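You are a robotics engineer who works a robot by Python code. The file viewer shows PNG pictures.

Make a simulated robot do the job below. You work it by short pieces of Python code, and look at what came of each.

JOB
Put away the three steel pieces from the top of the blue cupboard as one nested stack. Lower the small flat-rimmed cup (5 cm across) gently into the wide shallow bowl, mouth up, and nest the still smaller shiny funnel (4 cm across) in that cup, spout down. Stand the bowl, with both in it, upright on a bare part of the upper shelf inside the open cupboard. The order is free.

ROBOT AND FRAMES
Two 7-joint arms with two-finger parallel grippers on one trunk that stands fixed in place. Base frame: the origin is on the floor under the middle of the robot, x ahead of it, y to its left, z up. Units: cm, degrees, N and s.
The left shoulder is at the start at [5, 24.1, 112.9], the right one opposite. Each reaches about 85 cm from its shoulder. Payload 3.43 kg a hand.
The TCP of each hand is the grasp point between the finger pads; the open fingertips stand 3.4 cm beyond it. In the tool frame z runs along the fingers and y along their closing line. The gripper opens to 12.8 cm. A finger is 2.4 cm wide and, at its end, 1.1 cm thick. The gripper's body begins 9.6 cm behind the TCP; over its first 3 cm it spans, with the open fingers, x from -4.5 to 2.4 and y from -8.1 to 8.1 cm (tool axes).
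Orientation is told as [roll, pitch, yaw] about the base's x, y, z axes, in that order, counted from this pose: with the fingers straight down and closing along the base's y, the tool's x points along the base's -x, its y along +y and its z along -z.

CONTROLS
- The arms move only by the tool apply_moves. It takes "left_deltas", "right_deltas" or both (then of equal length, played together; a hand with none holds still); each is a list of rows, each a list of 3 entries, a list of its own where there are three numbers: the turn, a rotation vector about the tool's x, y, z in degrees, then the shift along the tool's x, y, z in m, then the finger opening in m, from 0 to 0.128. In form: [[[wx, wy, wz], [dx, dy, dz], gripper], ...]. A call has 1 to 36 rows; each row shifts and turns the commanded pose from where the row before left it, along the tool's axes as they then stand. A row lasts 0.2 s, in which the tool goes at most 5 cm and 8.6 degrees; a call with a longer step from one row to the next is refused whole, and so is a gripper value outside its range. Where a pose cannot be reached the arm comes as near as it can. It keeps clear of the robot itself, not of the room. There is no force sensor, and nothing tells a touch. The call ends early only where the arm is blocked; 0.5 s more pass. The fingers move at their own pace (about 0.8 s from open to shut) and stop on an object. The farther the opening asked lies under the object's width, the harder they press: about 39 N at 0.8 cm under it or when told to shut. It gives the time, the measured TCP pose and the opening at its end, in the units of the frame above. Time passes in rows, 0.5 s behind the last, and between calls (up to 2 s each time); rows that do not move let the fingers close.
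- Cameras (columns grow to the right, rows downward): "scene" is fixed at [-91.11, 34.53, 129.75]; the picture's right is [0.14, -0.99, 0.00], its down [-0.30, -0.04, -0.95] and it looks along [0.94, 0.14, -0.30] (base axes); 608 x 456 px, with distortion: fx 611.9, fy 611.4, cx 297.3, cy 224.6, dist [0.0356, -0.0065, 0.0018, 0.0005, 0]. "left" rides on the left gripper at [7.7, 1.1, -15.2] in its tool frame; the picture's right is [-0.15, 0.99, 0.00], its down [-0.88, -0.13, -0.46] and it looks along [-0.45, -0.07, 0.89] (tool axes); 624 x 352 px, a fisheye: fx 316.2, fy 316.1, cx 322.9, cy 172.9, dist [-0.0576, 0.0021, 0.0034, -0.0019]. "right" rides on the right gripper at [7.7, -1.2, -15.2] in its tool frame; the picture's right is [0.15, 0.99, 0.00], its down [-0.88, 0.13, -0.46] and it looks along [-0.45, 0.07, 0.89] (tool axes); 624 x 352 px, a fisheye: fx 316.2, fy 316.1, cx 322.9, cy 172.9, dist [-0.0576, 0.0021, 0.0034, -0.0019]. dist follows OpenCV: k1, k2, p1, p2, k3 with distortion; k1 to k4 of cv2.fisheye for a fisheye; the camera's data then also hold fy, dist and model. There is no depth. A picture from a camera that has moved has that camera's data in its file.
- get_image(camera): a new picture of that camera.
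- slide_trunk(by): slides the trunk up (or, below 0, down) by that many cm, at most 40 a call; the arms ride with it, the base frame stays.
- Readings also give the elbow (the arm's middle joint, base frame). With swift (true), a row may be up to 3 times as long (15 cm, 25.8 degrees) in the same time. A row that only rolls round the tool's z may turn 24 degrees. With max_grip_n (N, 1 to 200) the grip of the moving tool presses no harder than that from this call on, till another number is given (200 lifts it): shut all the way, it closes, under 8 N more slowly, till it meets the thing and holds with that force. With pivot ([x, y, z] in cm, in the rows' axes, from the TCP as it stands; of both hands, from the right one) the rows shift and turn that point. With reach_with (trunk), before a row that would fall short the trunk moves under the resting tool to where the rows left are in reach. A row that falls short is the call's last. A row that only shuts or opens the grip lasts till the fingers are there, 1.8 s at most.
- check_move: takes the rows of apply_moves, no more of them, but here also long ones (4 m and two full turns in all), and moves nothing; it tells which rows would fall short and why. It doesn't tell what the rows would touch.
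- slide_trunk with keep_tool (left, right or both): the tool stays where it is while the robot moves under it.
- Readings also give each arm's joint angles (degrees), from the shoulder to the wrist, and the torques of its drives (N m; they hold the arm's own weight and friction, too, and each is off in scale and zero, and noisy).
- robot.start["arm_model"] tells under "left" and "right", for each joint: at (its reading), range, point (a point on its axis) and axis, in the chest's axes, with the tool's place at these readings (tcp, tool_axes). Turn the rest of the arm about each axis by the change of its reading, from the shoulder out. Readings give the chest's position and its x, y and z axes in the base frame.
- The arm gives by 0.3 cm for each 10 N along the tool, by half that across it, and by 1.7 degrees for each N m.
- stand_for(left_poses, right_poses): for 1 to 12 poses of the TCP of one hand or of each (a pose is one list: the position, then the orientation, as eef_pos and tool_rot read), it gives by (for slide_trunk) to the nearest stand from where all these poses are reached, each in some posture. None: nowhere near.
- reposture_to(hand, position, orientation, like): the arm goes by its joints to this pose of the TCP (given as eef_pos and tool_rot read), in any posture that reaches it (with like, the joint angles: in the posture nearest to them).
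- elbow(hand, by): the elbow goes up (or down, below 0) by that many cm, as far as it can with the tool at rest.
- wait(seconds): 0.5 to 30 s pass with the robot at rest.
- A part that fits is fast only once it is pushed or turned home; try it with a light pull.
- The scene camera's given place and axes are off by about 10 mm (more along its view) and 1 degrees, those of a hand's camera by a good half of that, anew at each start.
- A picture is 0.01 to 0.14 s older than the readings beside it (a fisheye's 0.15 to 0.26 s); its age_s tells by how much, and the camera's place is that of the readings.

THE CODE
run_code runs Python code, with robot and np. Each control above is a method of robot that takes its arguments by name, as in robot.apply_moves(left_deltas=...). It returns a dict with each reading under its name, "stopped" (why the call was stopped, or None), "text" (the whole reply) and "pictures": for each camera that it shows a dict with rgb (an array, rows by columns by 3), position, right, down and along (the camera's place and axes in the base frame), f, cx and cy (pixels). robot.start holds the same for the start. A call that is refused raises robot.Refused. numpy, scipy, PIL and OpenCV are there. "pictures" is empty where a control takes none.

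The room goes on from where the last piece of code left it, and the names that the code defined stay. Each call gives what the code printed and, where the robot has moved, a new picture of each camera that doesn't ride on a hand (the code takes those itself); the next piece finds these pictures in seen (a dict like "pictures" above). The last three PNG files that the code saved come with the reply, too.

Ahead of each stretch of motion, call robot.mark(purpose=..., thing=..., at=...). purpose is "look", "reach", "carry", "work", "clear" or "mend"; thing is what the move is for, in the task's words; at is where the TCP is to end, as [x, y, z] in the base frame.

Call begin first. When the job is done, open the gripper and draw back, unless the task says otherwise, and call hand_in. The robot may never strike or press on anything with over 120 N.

Request:
begin()

```text
The code runs in /workdir/runs/start0.
t: 0.0
left_eef_pos: [13.78, 50.57, 120.51]
left_tool_rot: [0.1, 0.0, 0.0]
left_width: 12.8
left_joint angles: [129.1, 1.5, 54.1, 101.0, 42.2, 108.2, 56.3]
left_joint torques: [7.38, -3.08, -4.08, -3.51, 0.02, 0.04, -0.12]
left_elbow: [28.07, 26.43, 133.31]
right_eef_pos: [36.9, 4.87, 116.13]
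right_tool_rot: [0.0, 0.0, 0.0]
right_width: 12.81
right_joint angles: [114.6, -0.8, -68.8, 75.2, -69.4, 114.8, -94.7]
right_joint torques: [11.52, 2.86, 5.07, -1.35, -0.02, -0.04, -0.01]
right_elbow: [32.81, -21.81, 126.46]
trunk travel left (down, up): [-30.0, 10.1]
chest position: [-0.0, 0.02, 112.79]
chest axes: [[1.0, 0.0, 0.0], [0.0, 1.0, 0.0], [0.0, 0.0, 1.0]]
at 0 s; pictures: scene
```

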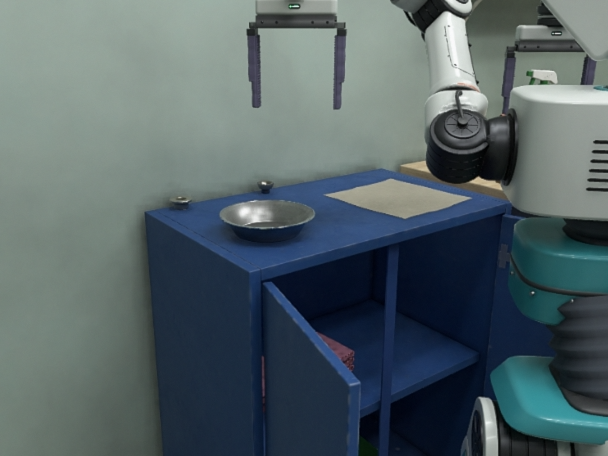

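```python
import cv2, json
from PIL import Image
print({k:v for k,v in robot.start.items() if k not in('pictures','text')})
P={}
for c in ['scene','left','right']:
    r=robot.get_image(camera=c)
    p=r['pictures'][c]; P[c]=p
    print(c,{k:v for k,v in p.items() if k!='rgb'})
    s=2
    Image.fromarray(p['rgb']).resize((p['rgb'].shape[1]*s,p['rgb'].shape[0]*s),Image.LANCZOS).save(c+'.png')
```

```text
{'stopped': None, 't': 0.0, 'left_eef_pos': [13.78, 50.57, 120.51], 'left_tool_rot': [0.1, 0.0, 0.0], 'left_width': 12.8, 'left_joint angles': [129.1, 1.5, 54.1, 101.0, 42.2, 108.2, 56.3], 'left_joint torques': [7.38, -3.08, -4.08, -3.51, 0.02, 0.04, -0.12], 'left_elbow': [28.07, 26.43, 133.31], 'right_eef_pos': [36.9, 4.87, 116.13], 'right_tool_rot': [0.0, 0.0, 0.0], 'right_width': 12.81, 'right_joint angles': [114.6, -0.8, -68.8, 75.2, -69.4, 114.8, -94.7], 'right_joint torques': [11.52, 2.86, 5.07, -1.35, -0.02, -0.04, -0.01], 'right_elbow': [32.81, -21.81, 126.46], 'trunk travel left (down, up)': [-30.0, 10.1], 'chest position': [-0.0, 0.02, 112.79], 'chest axes': [[1.0, 0.0, 0.0], [0.0, 1.0, 0.0], [0.0, 0.0, 1.0]], 'arm_model': {'left': {'at': [129.15, 1.52, 54.14, 100.98, 42.22, 108.17, 56.28], 'range': [[-66.0, 170.0], [-23.0, 147.0], [-147.0, 147.0], [2.0, 144.0], [-164.0, 164.0], [-115.0, 115.0], [-172.0, 172.0]], 'point': [[5.0, 17.67, 0.0], [5.0, 24.11, 0.0], [12.21, 24.36, 5.87], [28.26, 26.56, 20.44], [24.58, 34.51, 24.85], [13.82, 50.63, 31.23], [13.82, 50.63, 25.73]], 'axis': [[0.0, -1.0, 0.0], [-0.6313, 0.0, 0.7755], [-0.7753, -0.0266, -0.6311], [-0.4996, -0.5856, 0.6384], [0.5271, -0.7903, -0.3125], [-0.8319, -0.5549, 0.0001], [0.0005, -0.0005, 1.0]], 'slides': [False, False, False, False, False, False, False], 'tcp': [13.81, 50.64, 7.63], 'tool_axes':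 [[-1.0, 0.0002, 0.0005], [0.0002, 1.0, 0.0005], [-0.0005, 0.0005, -1.0]]}, 'right': {'at': [114.59, -0.77, -68.76, 75.22, -69.37, 114.8, -94.72], 'range': [[-66.0, 170.0], [-23.0, 147.0], [-147.0, 147.0], [2.0, 144.0], [-164.0, 164.0], [-115.0, 115.0], [-172.0, 172.0]], 'point': [[5.0, -17.68, 0.0], [5.0, -24.12, 0.0], [13.46, -23.99, 3.87], [32.86, -21.84, 13.55], [35.42, -13.6, 18.21], [36.96, 4.85, 26.78], [36.96, 4.85, 21.28]], 'axis': [[0.0, -1.0, 0.0], [0.4161, 0.0, -0.9093], [0.9092, 0.0134, 0.4161], [-0.3834, -0.3623, 0.8496], [0.0751, 0.9046, 0.4197], [-0.9966, 0.0827, 0.0002], [-0.0001, 0.0003, -1.0]], 'slides': [False, False, False, False, False, False, False], 'tcp': [36.95, 4.86, 3.18], 'tool_axes': [[-1.0, 0.0004, 0.0001], [0.0004, 1.0, 0.0003], [-0.0001, 0.0003, -1.0]]}}}
scene {'position': array([-91.11,  34.53, 129.75]), 'right': array([ 0.1426, -0.9898,  0.    ]), 'down': array([-0.297 , -0.0428, -0.9539]), 'along': array([ 0.9442,  0.136 , -0.3001]), 'f': 611.9, 'cx': 297.3, 'cy': 224.6, 'fy': 611.4, 'dist': array([ 0.0356, -0.0065,  0.0018,  0.0005,  0.    ]), 'model': 'radial', 'age_s': 0.042}
left {'position': array([  6.2 ,  51.85, 135.65]), 'right': array([1.474e-01, 9.891e-01, 9.000e-04]), 'down': array([ 0.8808, -0.1318,  0.4547]), 'along': array([ 0.4499, -0.0662, -0.8907]), 'f': 316.2, 'cx': 322.9, 'cy': 172.9, 'fy': 316.1, 'dist': array([-0.0576,  0.0021,  0.0034, -0.0019]), 'model': 'fisheye', 'age_s': 0.19}
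right {'position': array([ 29.27,   3.67, 131.28]), 'right': array([-0.1455,  0.9894,  0.0012]), 'down': array([0.8804, 0.1289, 0.4562]), 'along': array([ 0.4513,  0.0675, -0.8899]), 'f': 316.2, 'cx': 322.9, 'cy': 172.9, 'fy': 316.1, 'dist': array([-0.0576,  0.0021,  0.0034, -0.0019]), 'model': 'fisheye', 'age_s': 0.196}
at 0 s; pictures: scene.png, left.png, right.png
```

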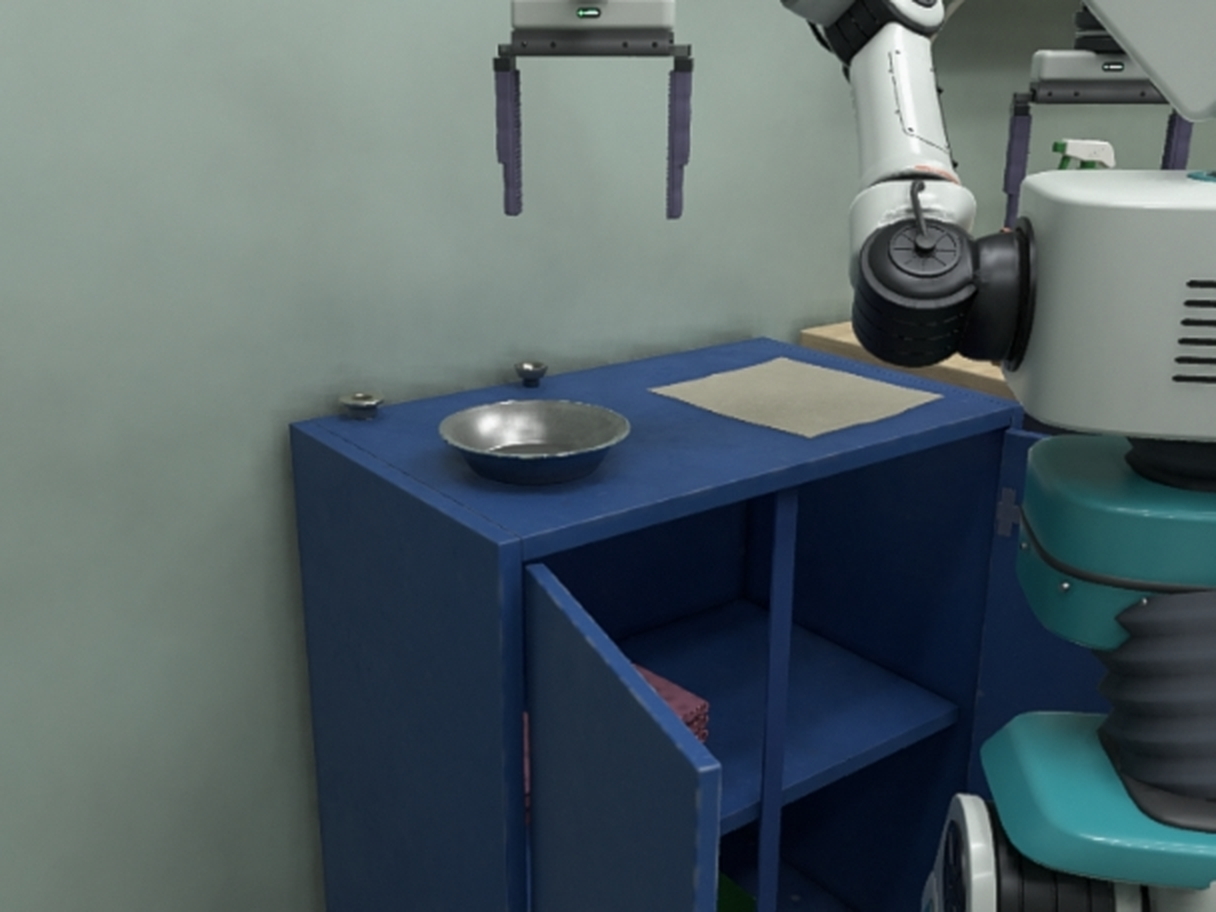

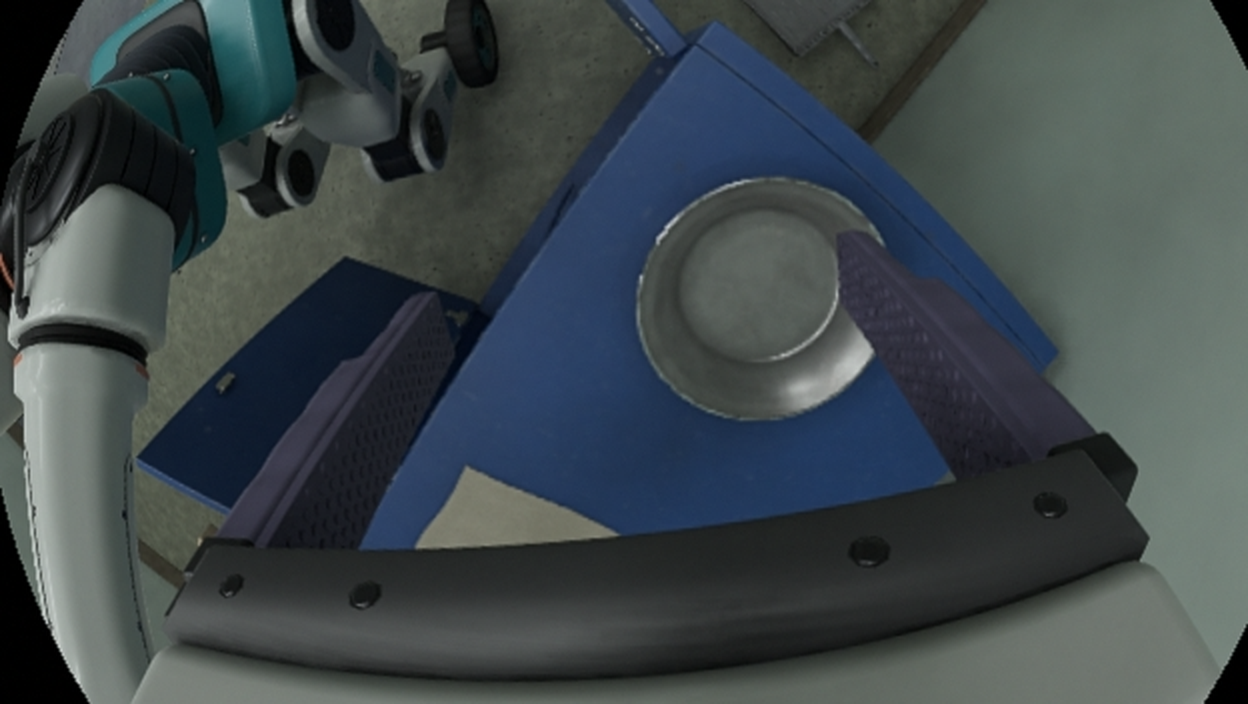

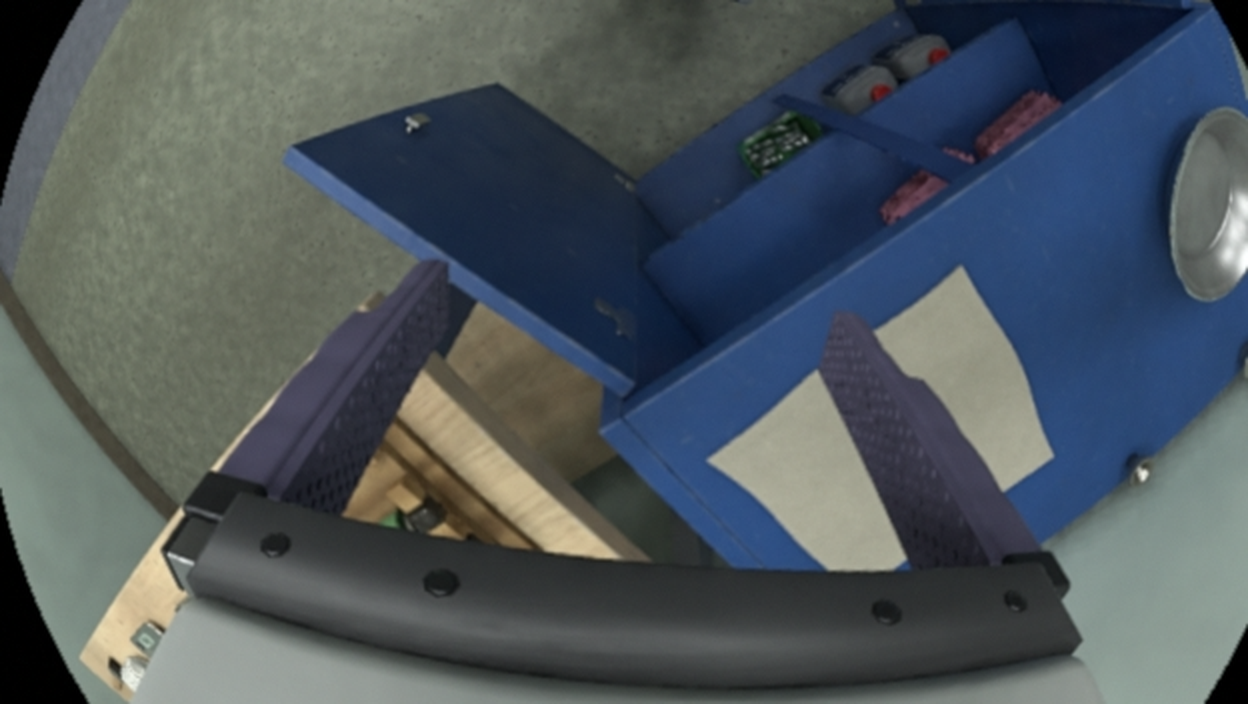

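```python
from scipy.spatial.transform import Rotation as Rot
def ray(p,u,v):
    K=np.array([[p['f'],0,p['cx']],[0,p.get('fy',p['f']),p['cy']],[0,0,1.]])
    pt=np.array([[[u,v]]],float)
    if p['model']=='fisheye':
        xd=(u-p['cx'])/p['f']; yd=(v-p['cy'])/p['fy']; td=np.hypot(xd,yd); k=p['dist']; t=td
        for i in range(30):
            f=t*(1+k[0]*t**2+k[1]*t**4+k[2]*t**6+k[3]*t**8)-td
            df=1+3*k[0]*t**2+5*k[1]*t**4+7*k[2]*t**6+9*k[3]*t**8
            t-=f/df
        c=np.array([np.sin(t)*xd/max(td,1e-9),np.sin(t)*yd/max(td,1e-9),np.cos(t)])
    else:
        n=cv2.undistortPoints(pt,K,np.array(p['dist'],float))[0,0]; c=np.array([n[0],n[1],1.])
    d=c[0]*np.array(p['right'])+c[1]*np.array(p['down'])+c[2]*np.array(p['along'])
    return np.array(p['position'],float),d/np.linalg.norm(d)
def proj(p,X):
    X=np.atleast_2d(np.array(X,float))-np.array(p['position'])
    c=np.stack([X@np.array(p['right']),X@np.array(p['down']),X@np.array(p['along'])],1)
    k=p['dist']
    if p['model']=='fisheye':
        r=np.hypot(c[:,0],c[:,1]); t=np.arctan2(r,c[:,2]); td=t*(1+k[0]*t**2+k[1]*t**4+k[2]*t**6+k[3]*t**8)
        x=td*c[:,0]/np.maximum(r,1e-9); y=td*c[:,1]/np.maximum(r,1e-9)
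    else:
        a=c[:,0]/c[:,2]; b=c[:,1]/c[:,2]; r2=a*a+b*b; g=1+k[0]*r2+k[1]*r2**2+k[4]*r2**3
        x=a*g+2*k[2]*a*b+k[3]*(r2+2*a*a); y=b*g+k[2]*(r2+2*b*b)+2*k[3]*a*b
    return np.stack([p['f']*x+p['cx'],p['fy']*y+p['cy']],1)
def tri(obs):
    A=np.zeros((3,3));b=np.zeros(3);rs=[]
    for p,u,v in obs:
        o,d=ray(p,u,v);M=np.eye(3)-np.outer(d,d);A+=M;b+=M@o;rs.append((o,M))
    X=np.linalg.solve(A,b)
    return X,[round(float(np.linalg.norm(M@(X-o))),2) for o,M in rs]
def onz(p,u,v,z):
    o,d=ray(p,u,v);return o+d*(z-o[2])/d[2]
def crop(p,x0,y0,x1,y1,s,name,gain=1.0,pts=None,gamma=1.0):
    from PIL import ImageDraw
    a=p['rgb'][y0:y1,x0:x1].astype(float)/255
    a=np.clip((a**gamma)*gain,0,1)*255
    im=Image.fromarray(a.astype(np.uint8)).resize(((x1-x0)*s,(y1-y0)*s),Image.BICUBIC)
    d=ImageDraw.Draw(im)
    st=10 if s>=6 else (20 if s>=3 else 50)
    for x in range((x0//st+1)*st,x1,st):
        X=(x-x0+.5)*s; d.line([X,0,X,8],fill=(255,255,0)); d.text((X+2,8),str(x),fill=(255,255,0))
    for y in range((y0//st+1)*st,y1,st):
        Y=(y-y0+.5)*s; d.line([0,Y,8,Y],fill=(255,255,0)); d.text((10,Y-5),str(y),fill=(255,255,0))
    if pts is not None:
        for u,v in pts:
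            X=(u-x0+.5)*s;Y=(v-y0+.5)*s; d.ellipse([X-1.5,Y-1.5,X+1.5,Y+1.5],fill=(255,0,0))
    im.save(name)
S,L,R=P['scene'],P['left'],P['right']
def h(u,v): return (u/2-.25,v/2-.25)
np.set_printoptions(precision=2,suppress=True)
print('cloth left',tri([(S,*h(648,390)),(R,*h(1054,456))]))
print('cloth front',tri([(S,*h(809,437)),(R,*h(962,265)),(L,*h(467,465))]))
print('cloth right',tri([(S,*h(944,396)),(R,*h(708,460))]))
print('front left top corner',tri([(S,*h(500,544)),(L,*h(716,21))]))
print('back left top corner',tri([(S,*h(290,424)),(L,*h(1059,353))]))
print('front right top corner',tri([(S,*h(1022,405)),(R,*h(600,432))]))
print('funnel',tri([(S,*h(531,370)),(R,*h(1141,470))]))
print('shelf fr',tri([(S,*h(957,707)),(R,*h(644,265))]))
crop(S,150,160,330,260,7,'a.png')
crop(S,230,200,540,456,4,'b.png',1.5,gamma=0.8)
crop(R,300,0,624,260,4,'c.png',1.5,gamma=0.8)
```

```text
cloth left (array([56.22, 48.91, 90.8 ]), [0.29, 0.29])
cloth front (array([39.5 , 29.68, 90.36]), [0.4, 0.27, 0.5])
cloth right (array([59.14, 13.03, 90.92]), [0.11, 0.11])
front left top corner (array([ 4.59, 56.81, 90.48]), [0.24, 0.24])
back left top corner (array([35.24, 87.6 , 91.17]), [0.17, 0.17])
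front right top corner (array([57.95,  4.11, 90.44]), [0.16, 0.16])
funnel (array([56.5 , 63.73, 92.59]), [0.48, 0.48])
shelf fr (array([58.68,  7.86, 48.76]), [0.09, 0.09])
at 0 s; pictures: a.png, b.png, c.png
```

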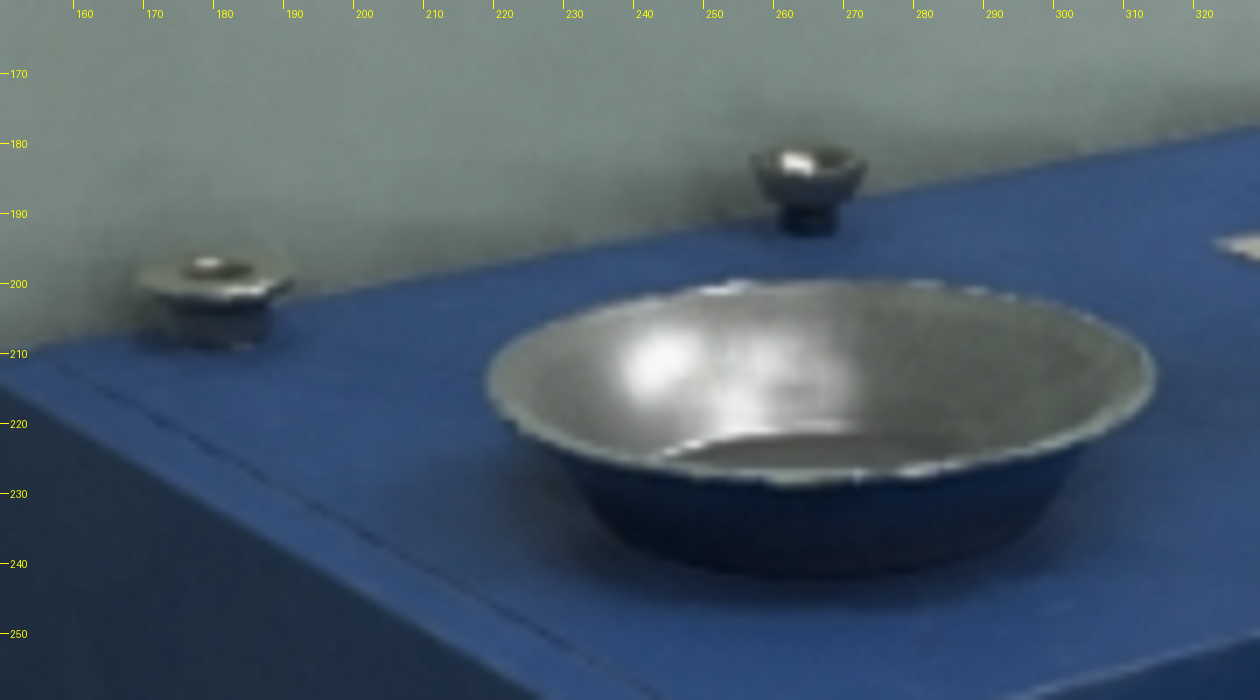

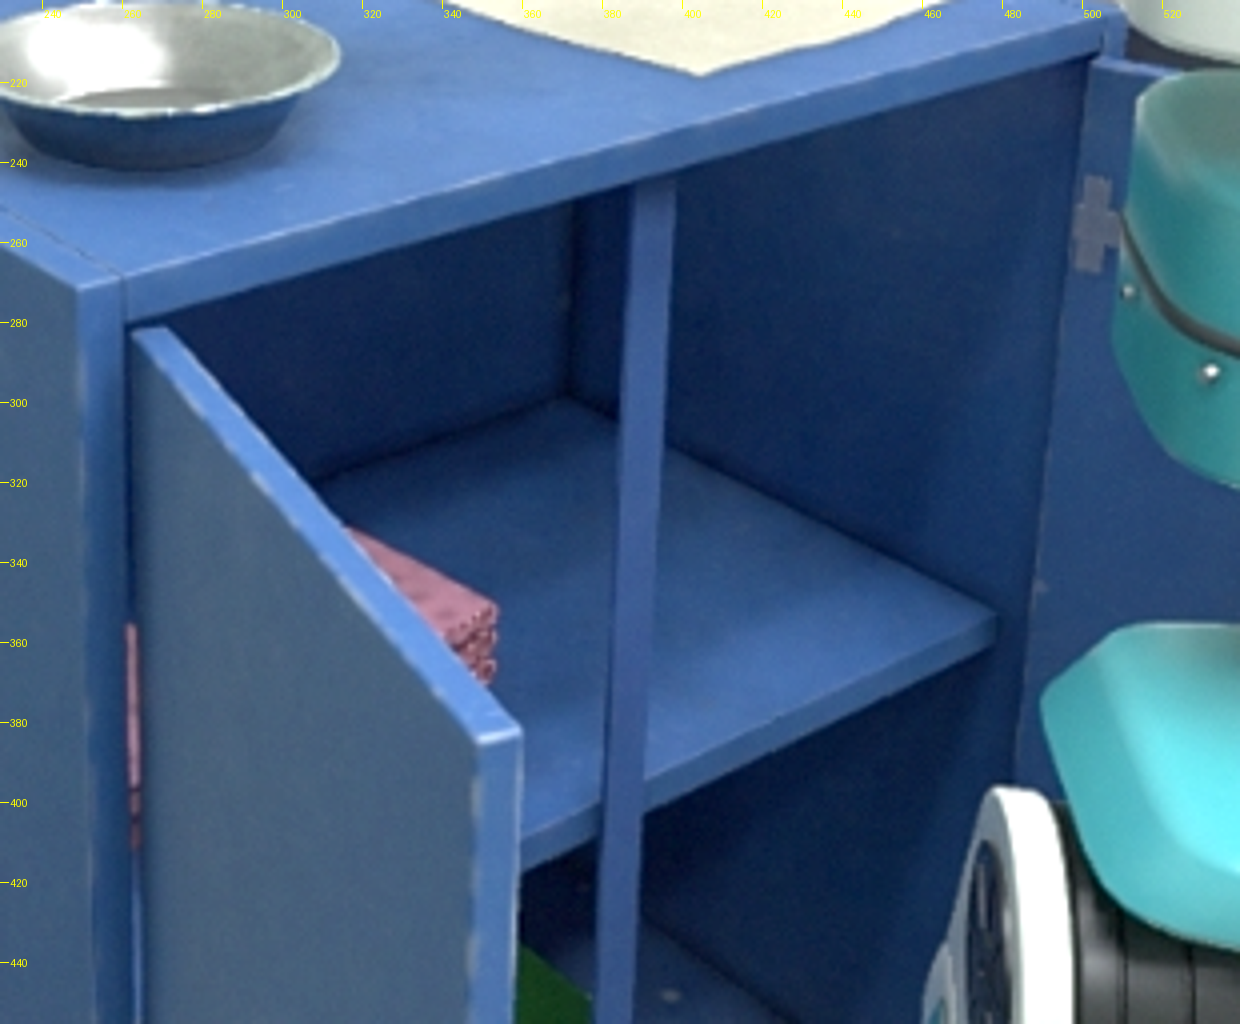

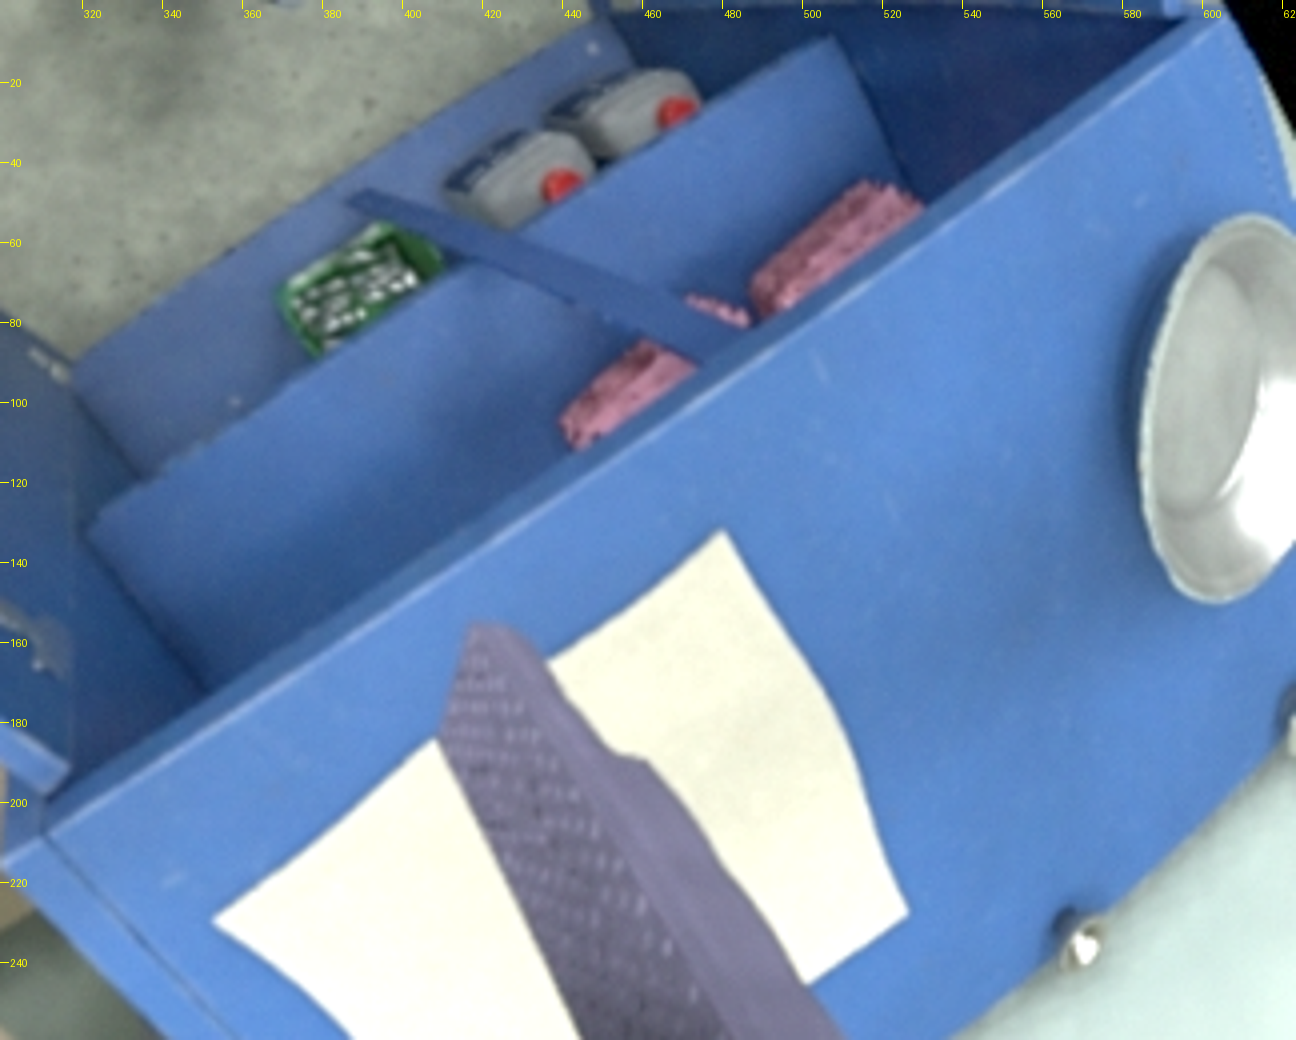

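```python
from scipy.optimize import least_squares
O=np.array([4.6,56.8,0]); A=np.array([57.95-4.59,4.11-56.81,0]);A/=np.linalg.norm(A); D=np.array([-A[1],A[0],0])
print(A,D)
def cf(X): X=np.array(X)-O; return np.array([X@A,X@D,X[2]])
def fc(a,d,z): return O+a*A+d*D+np.array([0,0,z])
def circ(c,r,n=180):
    t=np.linspace(0,2*np.pi,n,endpoint=False); return np.array(c)+r*np.stack([np.cos(t),np.sin(t),0*t],1)
def fitcirc(obs,x0,fix=None):
    def res(x):
        x=np.array(x)
        out=[]
        for p,pts in obs:
            q=proj(p,circ(x[:3],x[3],1440))
            for u in pts: out.append(np.min(np.linalg.norm(q-np.array(u),axis=1)))
        if fix:
            for i,v in fix.items(): out.append((x[i]-v)*100)
        return out
    s=least_squares(res,x0,diff_step=1e-3); return s.x,np.array(s.fun)
def z7(u,v): return (150+u/7-.5,160+v/7-.5)
def z4(u,v): return (300+u/4-.5,v/4-.5)
bs=[z7(486,382),z7(1157,374),z7(820,279),z7(800,484),z7(560,318),z7(1090,315),z7(600,460),z7(1050,450)]
bl=[h(637,300),h(765,177),h(755,419),h(660,237),h(690,400),h(840,390),h(850,203)]
br=[z4(1139,460),z4(1250,214),z4(1212,602),z4(1165,320),z4(1160,560)]
x,r=fitcirc([(S,bs),(L,bl),(R,br)],[27,59,95,9]); print('bowl',x,r,cf(x[:3])); bowl=x
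print('bowl floor',fitcirc([(L,[h(679,285),h(762,209),h(760,360),h(838,290),h(700,338)])],[27,59,90.7,6],{2:90.7}))
for n,uv,z in [('cup base',z7(220,335),90.6),('cup rim',z7(216,275),93.0),('funnel base',z7(808,228),90.6),('funnel rim',z7(808,160),93.3)]:
    X=onz(S,*uv,z);print(n,X,cf(X))
def b4(u,v): return (230+u/4-.5,200+v/4-.5)
for n,uv,z in [('shelf fr',b4(997,614),48.8),('shelf br',b4(565,397),48.8),('shelf at post r',b4(645,780),48.8),('post top l',b4(633,183),88.5),('post top r',b4(675,176),88.5),('ldoor tip',b4(500,740),88.3),('ldoor hinge',b4(145,330),88.3)]:
    X=onz(S,*uv,z);print(n,X,cf(X))
X,e=tri([(S,*b4(497,607)),(R,*z4(575,447))]);print('towel',X,cf(X),e)
for n,uv,z in [('shelf fr',z4(85,535),48.8),('shelf fl',z4(830,35),48.8),('towel r bot',z4(560,425),48.8),('towel2 l',z4(885,183),48.8),('rdoor tip',h(287,158),88.3),('rdoor hinge',h(630,390),88.3),('post',z4(710,362),88.5),('post',z4(752,330),88.5)]:
    X=onz(R,*uv,z);print(n,X,cf(X))
crop(S,160,170,280,220,10,'a.png',1.3)
crop(R,545,160,624,255,10,'b.png')
crop(L,300,70,540,260,5,'c.png',1.3)
```

```text
[ 0.71 -0.7   0.  ] [0.7  0.71 0.  ]
bowl [25.6  57.87 94.38  9.78] [0.95 1.68 2.95 1.32 2.28 3.05 2.15 1.56 2.08 1.59 2.78 1.01 3.52 2.19
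 1.51 4.71 1.15 0.83 2.8  3.91] [14.19 15.52 94.38]
bowl floor (array([25.19, 58.02, 90.7 ,  6.34]), array([ 0.14,  0.08,  0.07,  0.08,  0.17, -0.  ]))
cup base [41.53 81.15 90.6 ] [ 9.17 43.28 90.6 ]
cup rim [40.38 80.76 93.  ] [ 8.62 42.18 93.  ]
funnel base [58.44 64.46 90.6 ] [32.92 43.29 90.6 ]
funnel rim [57.88 64.31 93.3 ] [32.63 42.78 93.3 ]
shelf fr [58.8   7.81 48.8 ] [72.99  3.23 48.8 ]
shelf br [89.15 36.91 48.8 ] [74.13 45.26 48.8 ]
shelf at post r [35.78 30.76 48.8 ] [40.48  3.39 48.8 ]
post top l [27.49 33.09 88.5 ] [32.95 -0.78 88.5 ]
post top r [28.89 30.98 88.5 ] [35.43 -1.31 88.5 ]
ldoor tip [-24.6  37.   88.3] [ -6.86 -34.61  88.3 ]
ldoor hinge [ 5.61 54.   88.3 ] [ 2.68 -1.29 88.3 ]
towel [45.73 39.54 53.51] [41.39 16.62 53.51] [0.58, 0.58]
shelf fr [58.97  7.54 48.8 ] [73.3   3.16 48.8 ]
shelf fl [10.15 55.03 48.8 ] [ 5.2   2.64 48.8 ]
towel r bot [45.19 39.46 48.8 ] [41.06 16.19 48.8 ]
towel2 l [19.75 62.56 48.8 ] [ 6.74 14.74 48.8 ]
rdoor tip [ 38.86 -23.04  88.3 ] [ 80.48 -32.73  88.3 ]
rdoor hinge [55.11  6.22 88.3 ] [71.48 -0.5  88.3 ]
post [33.72 27.84 88.5 ] [41.07 -0.15 88.5 ]
post [32.02 29.36 88.5 ] [38.79 -0.26 88.5 ]
at 0 s; pictures: a.png, b.png, c.png
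```

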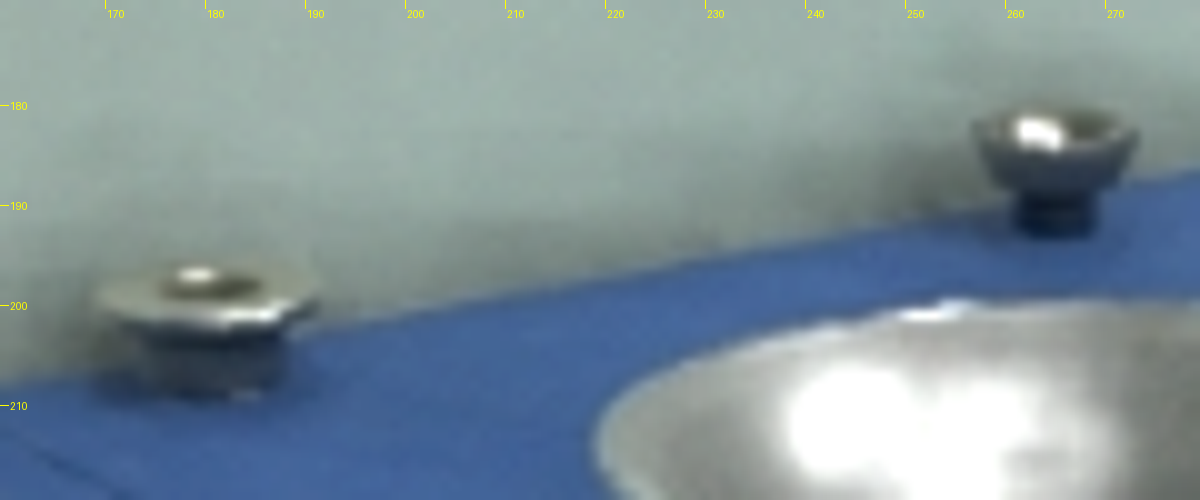

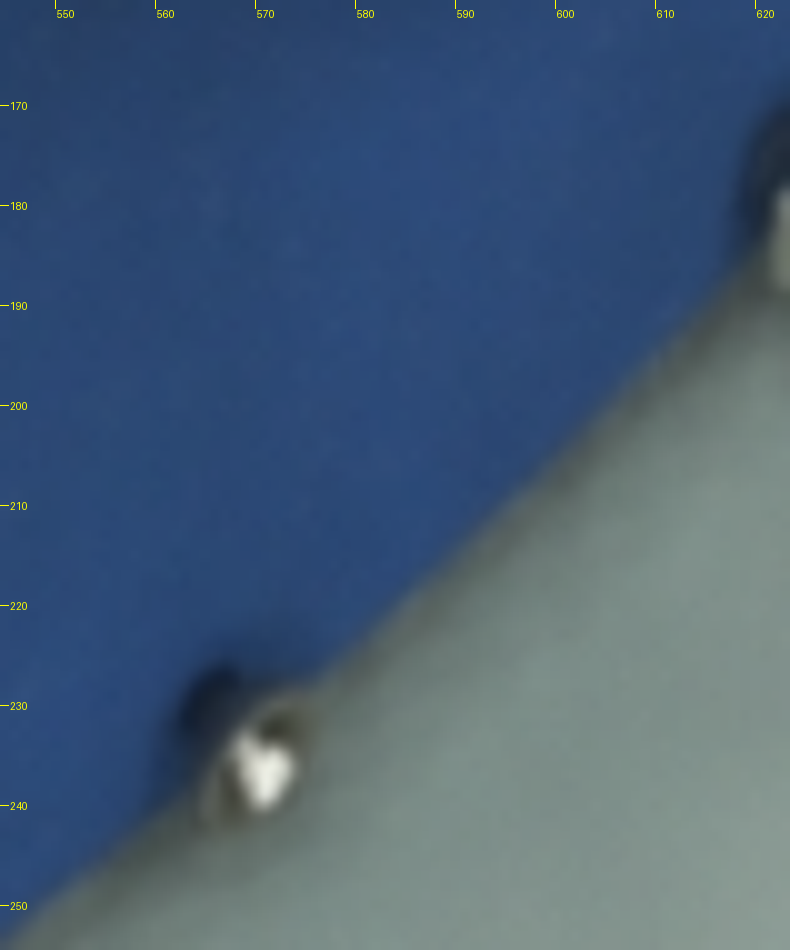

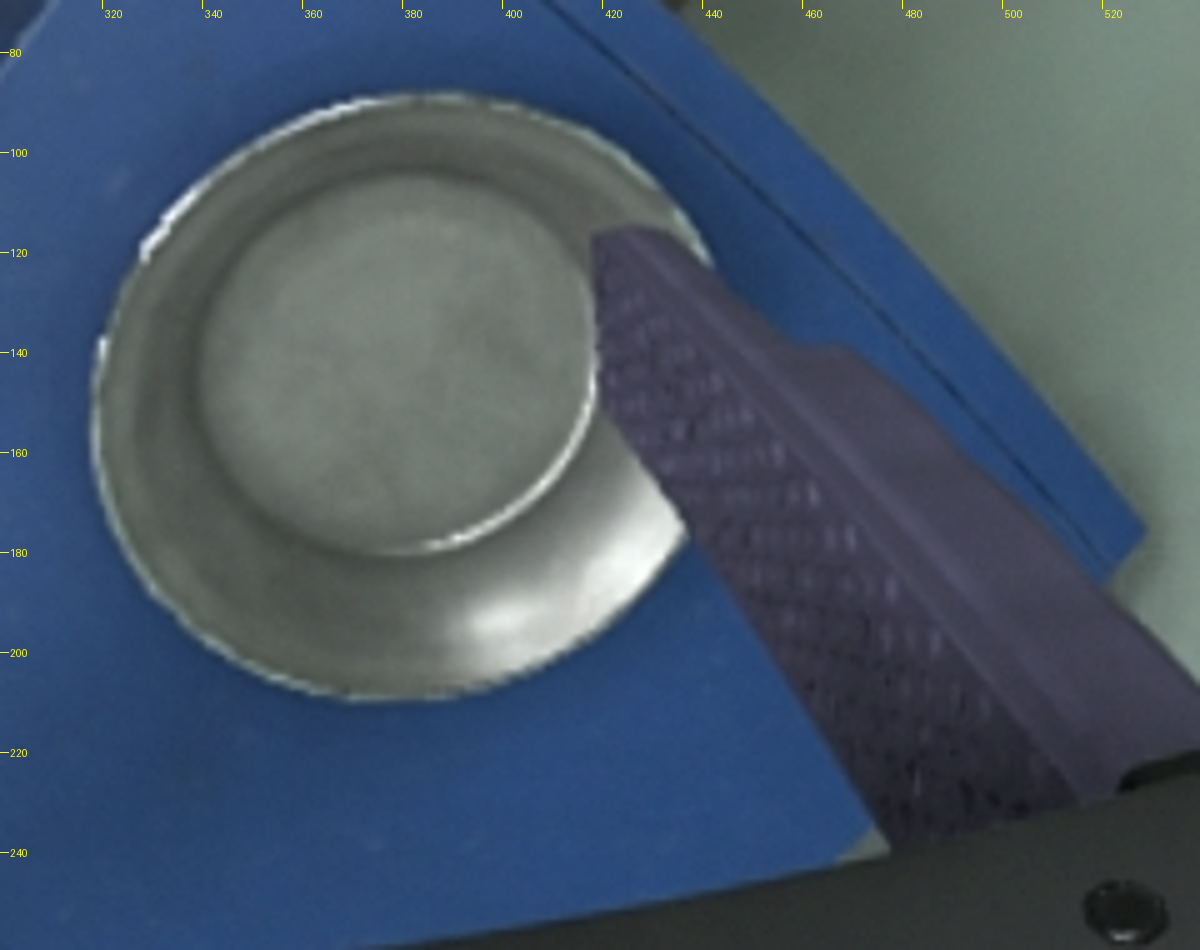

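```python
for uv in [h(872,140),h(985,2),h(930,66)]:
    for z in (8,10): X=onz(L,*uv,z);print('skirting top',z,cf(X))
for uv in [h(858,130),h(965,2)]:
    X=onz(L,*uv,0);print('skirting foot',cf(X))
R0=np.diag([-1.,1,-1])
def RM(rpy): return Rot.from_euler('xyz',rpy,degrees=True).as_matrix()@R0
def RPY(M): return Rot.from_matrix(M@R0.T).as_euler('xyz',degrees=True)
AM=robot.start['arm_model']
def fk(hand,q,cz=112.79):
    m=AM[hand];T=np.eye(4);pts=[];axs=[]
    for i in range(7):
        p=np.array(m['point'][i]);a=np.array(m['axis'][i]);a=a/np.linalg.norm(a)
        pts.append(T[:3,:3]@p+T[:3,3]);axs.append(T[:3,:3]@a)
        Ri=Rot.from_rotvec(a*np.radians(q[i]-m['at'][i])).as_matrix();Ti=np.eye(4);Ti[:3,:3]=Ri;Ti[:3,3]=p-Ri@p;T=T@Ti
    c=np.array([0,0,cz])
    return T[:3,:3]@np.array(m['tcp'])+T[:3,3]+c,T[:3,:3]@np.array(m['tool_axes']).T,np.array(pts)+c,np.array(axs)
def ik(hand,pos,M,q0,cz=112.79,w=0.01):
    rg=np.array(AM[hand]['range'])
    def res(q):
        p,Rm,_,_=fk(hand,q,cz)
        return np.r_[p-pos,Rot.from_matrix(Rm@M.T).as_rotvec()*30,w*(q-q0)*0.1]
    s=least_squares(res,np.clip(q0,rg[:,0]+.1,rg[:,1]-.1),bounds=(rg[:,0],rg[:,1]))
    return s.x,np.linalg.norm(s.fun[:6])
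qL=np.array(AM['left']['at']);qR=np.array(AM['right']['at'])
for n,p in [('cup',[39,79.5,94.5]),('bowl',[25,57.5,94.5]),('funnel',[56,63,95])]:
  for pit in(-15,-25):
    q,e=ik('left',np.array(p),RM([0,pit,45]),qL);print(n,pit,q,round(e,2),fk('left',q)[2][3])
    print(robot.stand_for(left_poses=[p+[0,pit,45]])['text'])
def delta(p0,M0,p1,M1,g):
    return [list(map(float,np.degrees(Rot.from_matrix(M0.T@M1).as_rotvec()))),list(map(float,M0.T@(np.array(p1)-p0)/100)),float(g)]
p0=np.array(robot.start['left_eef_pos']);M0=RM(robot.start['left_tool_rot'])
r=robot.check_move(left_deltas=[delta(p0,M0,[35,75,106],RM([0,-20,45]),.08),delta(np.array([35,75,106.]),RM([0,-20,45]),[39,79.5,94.5],RM([0,-20,45]),.08)])
print(r)
```

```text
skirting top 8 [-10.51  45.79   8.  ]
skirting top 10 [-10.28  45.03  10.  ]
skirting top 8 [-55.22  46.12   8.  ]
skirting top 10 [-54.29  45.36  10.  ]
skirting top 8 [-32.72  45.41   8.  ]
skirting top 10 [-32.14  44.66  10.  ]
skirting foot [-10.97  44.72   0.  ]
skirting foot [-54.57  45.29   0.  ]
cup -15 [103.09  42.02  97.42  36.08  79.38  75.84 146.66] 0.0 [ 26.19  46.34 117.45]
by: None
cup -25 [106.11  33.18  99.88  57.4   86.98  64.32 131.62] 0.0 [ 28.98  42.73 119.35]
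by: 0.0
bowl -15 [105.85   1.47  89.89 121.44  91.45  78.48 100.47] 0.0 [ 34.76  26.91 121.24]
by: 0.0
bowl -25 [108.17   0.12  92.37 129.81 103.04  75.02  90.54] 0.0 [ 34.47  26.18 122.37]
by: 0.0
funnel -15 [ 98.03  15.54  94.31  42.5   83.42  76.75 166.78] 0.0 [ 34.06  34.34 116.73]
by: None
funnel -25 [ 98.14   5.61  95.53  61.85  89.89  65.24 155.74] 0.0 [ 35.37  29.12 116.93]
by: 0.0
{'stopped': None, 'text': 'every row is in reach', 'every row is in reach': '', 'pictures': {}}
at 0 s; pictures: scene
```

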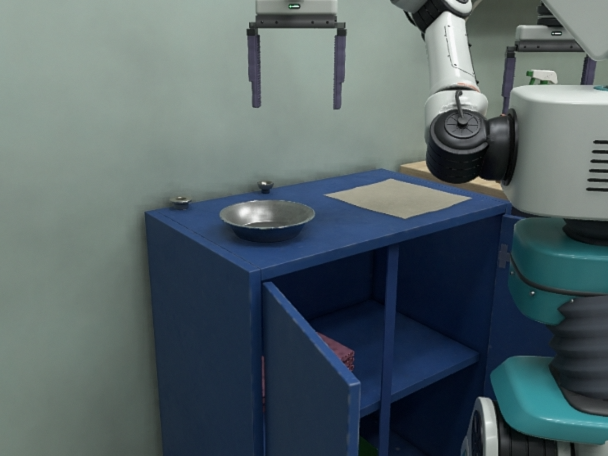

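```python
from scipy.interpolate import CubicSpline, PchipInterpolator
from scipy.spatial.transform import RotationSpline, Slerp
last=dict(robot.start)
def cur(hand): return np.array(last[hand+'_eef_pos'],float),RM(last[hand+'_tool_rot'])
CMD={hd:cur(hd) for hd in('left','right')}
GR={'left':0.128,'right':0.128}
def plan(hand,wps,v=3.5,w=7.0,n=None,ramp=3,start=None,ramp_end=None):
    # wps: list of (pos, rpy or matrix); smooth path through them
    p0,M0=start or CMD[hand]
    ps=[np.array(p0,float)]+[np.array(a[0],float) for a in wps]
    Ms=[M0]+[(np.array(a[1]) if np.ndim(a[1])==2 else RM(a[1])) for a in wps]
    s=[0]
    for i in range(1,len(ps)):
        s.append(s[-1]+max(np.linalg.norm(ps[i]-ps[i-1])/v,np.degrees(Rot.from_matrix(Ms[i-1].T@Ms[i]).magnitude())/w,1e-3))
    s=np.array(s); fp=PchipInterpolator(s,np.array(ps)) if len(ps)>2 else (lambda t: ps[0]+np.outer(t/s[-1],ps[1]-ps[0]))
    if len(ps)>2:
        rv=np.array([Rot.from_matrix(M@Ms[0].T).as_rotvec() for M in Ms]); fr=PchipInterpolator(s,rv); FR=lambda t:[Rot.from_rotvec(x).as_matrix()@Ms[0] for x in fr(t)]
    else:
        sl=Slerp(s,Rot.from_matrix(Ms)); FR=lambda t:list(sl(np.clip(t,0,s[-1])).as_matrix())
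    tt=np.linspace(0,s[-1],400);pp=fp(tt);MM=FR(tt)
    ds=[max(np.linalg.norm(pp[i+1]-pp[i])/v,np.degrees(Rot.from_matrix(MM[i].T@MM[i+1]).magnitude())/w,1e-9) for i in range(399)]
    cs=np.r_[0,np.cumsum(ds)]
    re=ramp if ramp_end is None else ramp_end
    def prof(n): return np.array([min(1,(i+.6)/(ramp+.01),(n-i-.4)/(re+.01)) for i in range(n)])
    if n is None:
        n=1
        while prof(n).sum()<cs[-1]: n+=1
    u=np.cumsum(prof(n));u=u/u[-1]*cs[-1]
    t=np.interp(u,cs,tt)
    return list(zip(fp(t),FR(t)))
def rows(hand,poses,g=None,start=None):
    p,M=start or CMD[hand];out=[];n=len(poses)
    g0=GR[hand]
    for i,(p1,M1) in enumerate(poses):
        gi=g0 if g is None else (g[i] if np.ndim(g) else g)
        out.append(delta(p,M,p1,M1,gi));p,M=p1,M1
    return out
def show(r,hands=('left',)):
    print('t',r.get('t'),'stopped',r['stopped'])
    for hd in hands: print(hd,r[hd+'_eef_pos'],r[hd+'_tool_rot'],'w',r[hd+'_width'],'q',r[hd+'_joint angles'],'elbow',r[hd+'_elbow'],'tq',r[hd+'_joint torques'])
    print('chest',r['chest position'])
def go(left=None,right=None,gl=None,gr=None,**kw):
    global last
    a={}
    if left is not None: a['left_deltas']=rows('left',left,gl)
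    if right is not None: a['right_deltas']=rows('right',right,gr)
    r=robot.apply_moves(**a,**kw); last=r
    for hd,ps in(('left',left),('right',right)):
        if ps is not None:
            CMD[hd]=(np.array(ps[-1][0]),ps[-1][1]); GR[hd]=a[hd+'_deltas'][-1][2]
            e=np.linalg.norm(cur(hd)[0]-CMD[hd][0]); print(hd,'rows',len(ps),'pos err',cur(hd)[0]-CMD[hd][0],'rot err',np.degrees(Rot.from_matrix(cur(hd)[1]@CMD[hd][1].T).as_rotvec()))
    show(r,[hd for hd,ps in(('left',left),('right',right)) if ps is not None])
    return r
def pic(c='left',name=None,s=2):
    p=robot.get_image(camera=c)['pictures'][c]
    if c!='scene': p['tcp']=cur(c)
    Image.fromarray(p['rgb']).resize((p['rgb'].shape[1]*s,p['rgb'].shape[0]*s),Image.LANCZOS).save(name or c+'.png');return p
L['tcp']=cur('left')
OR=[0,-25,45]
ps=plan('left',[([28.5,69,109],OR)])
print(robot.check_move(left_deltas=rows('left',ps))['text'])
robot.mark(purpose='reach',thing='small flat-rimmed cup',at=[38.5,79,94.7])
r=go(left=ps,gl=0.08)
print(r['text'])
L1=pic()
```

```text
every row is in reach
left rows 11 pos err [ 0.12  0.13 -0.16] rot err [-0.42  0.29 -0.04]
t 2.6 stopped None
left [28.62, 69.13, 108.84] [-0.1, -24.5, 45.0] w 7.99 q [118.9, 14.3, 76.9, 92.5, 84.4, 83.6, 113.4] elbow [30.6, 33.67, 127.6] tq [10.16, -4.36, -6.07, -1.95, 0.48, -0.2, -0.2]
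chest [0.01, 0.03, 112.77]
t: 2.6
left_eef_pos: [28.62, 69.13, 108.84]
left_tool_rot: [-0.1, -24.5, 45.0]
left_width: 7.99
left_joint angles: [118.9, 14.3, 76.9, 92.5, 84.4, 83.6, 113.4]
left_joint torques: [10.16, -4.36, -6.07, -1.95, 0.48, -0.2, -0.2]
left_elbow: [30.6, 33.67, 127.6]
right_eef_pos: [36.92, 4.87, 116.12]
right_tool_rot: [0.0, 0.0, 0.0]
right_width: 12.81
right_joint angles: [114.6, -0.8, -68.7, 75.2, -69.4, 114.8, -94.7]
right_joint torques: [11.44, 2.25, 5.23, -1.98, 0.02, -0.01, -0.09]
right_elbow: [32.81, -21.81, 126.46]
left joints allow a turn about the tool's z of: [290.0, -60.0]
trunk travel left (down, up): [-30.0, 10.1]
chest position: [0.01, 0.03, 112.77]
chest axes: [[1.0, 0.0, -0.0002], [0.0, 1.0, -0.0001], [0.0002, 0.0001, 1.0]]
at 3 s; pictures: scene, left.png
```

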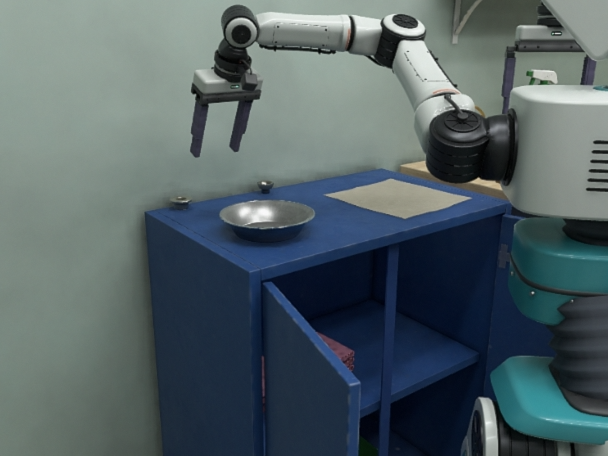

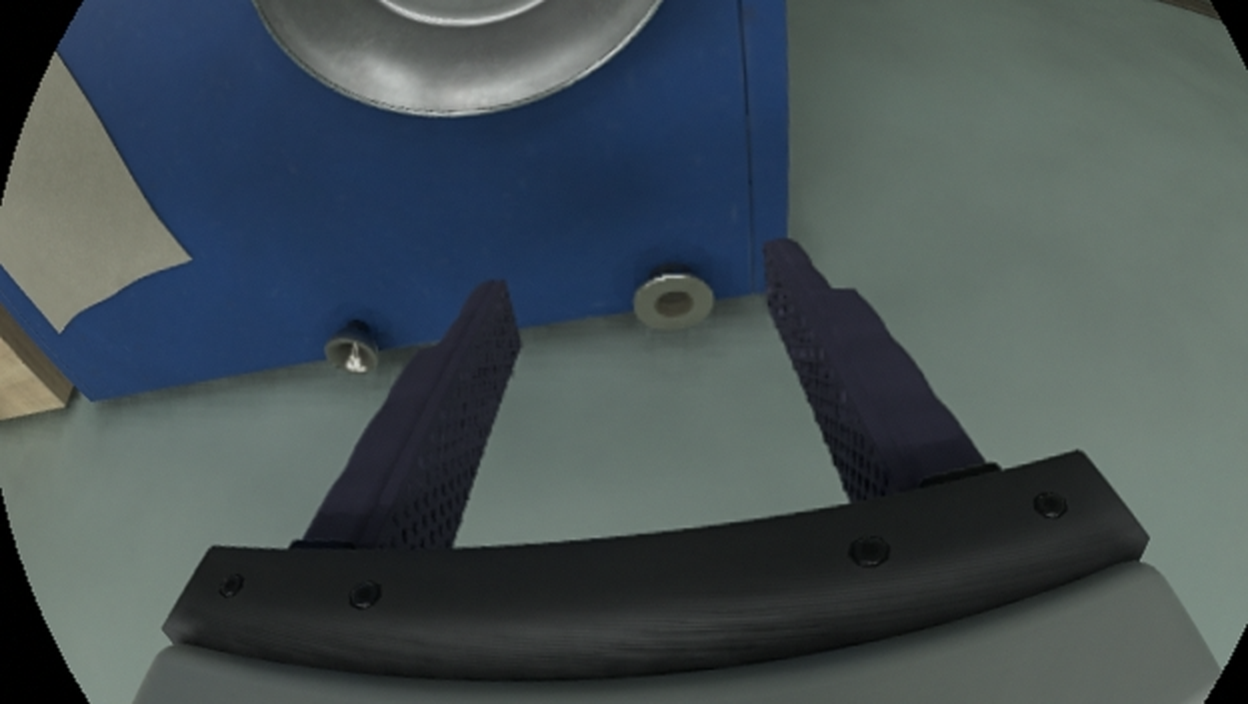

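```python
S1=seen['scene']
crop(L1,300,115,410,180,11,'a.png',1.5)
crop(L1,150,130,270,200,10,'b.png',1.8)
crop(S1,175,55,275,170,9,'c.png',1.3)
```

```text
at 3 s; pictures: a.png, b.png, c.png
```

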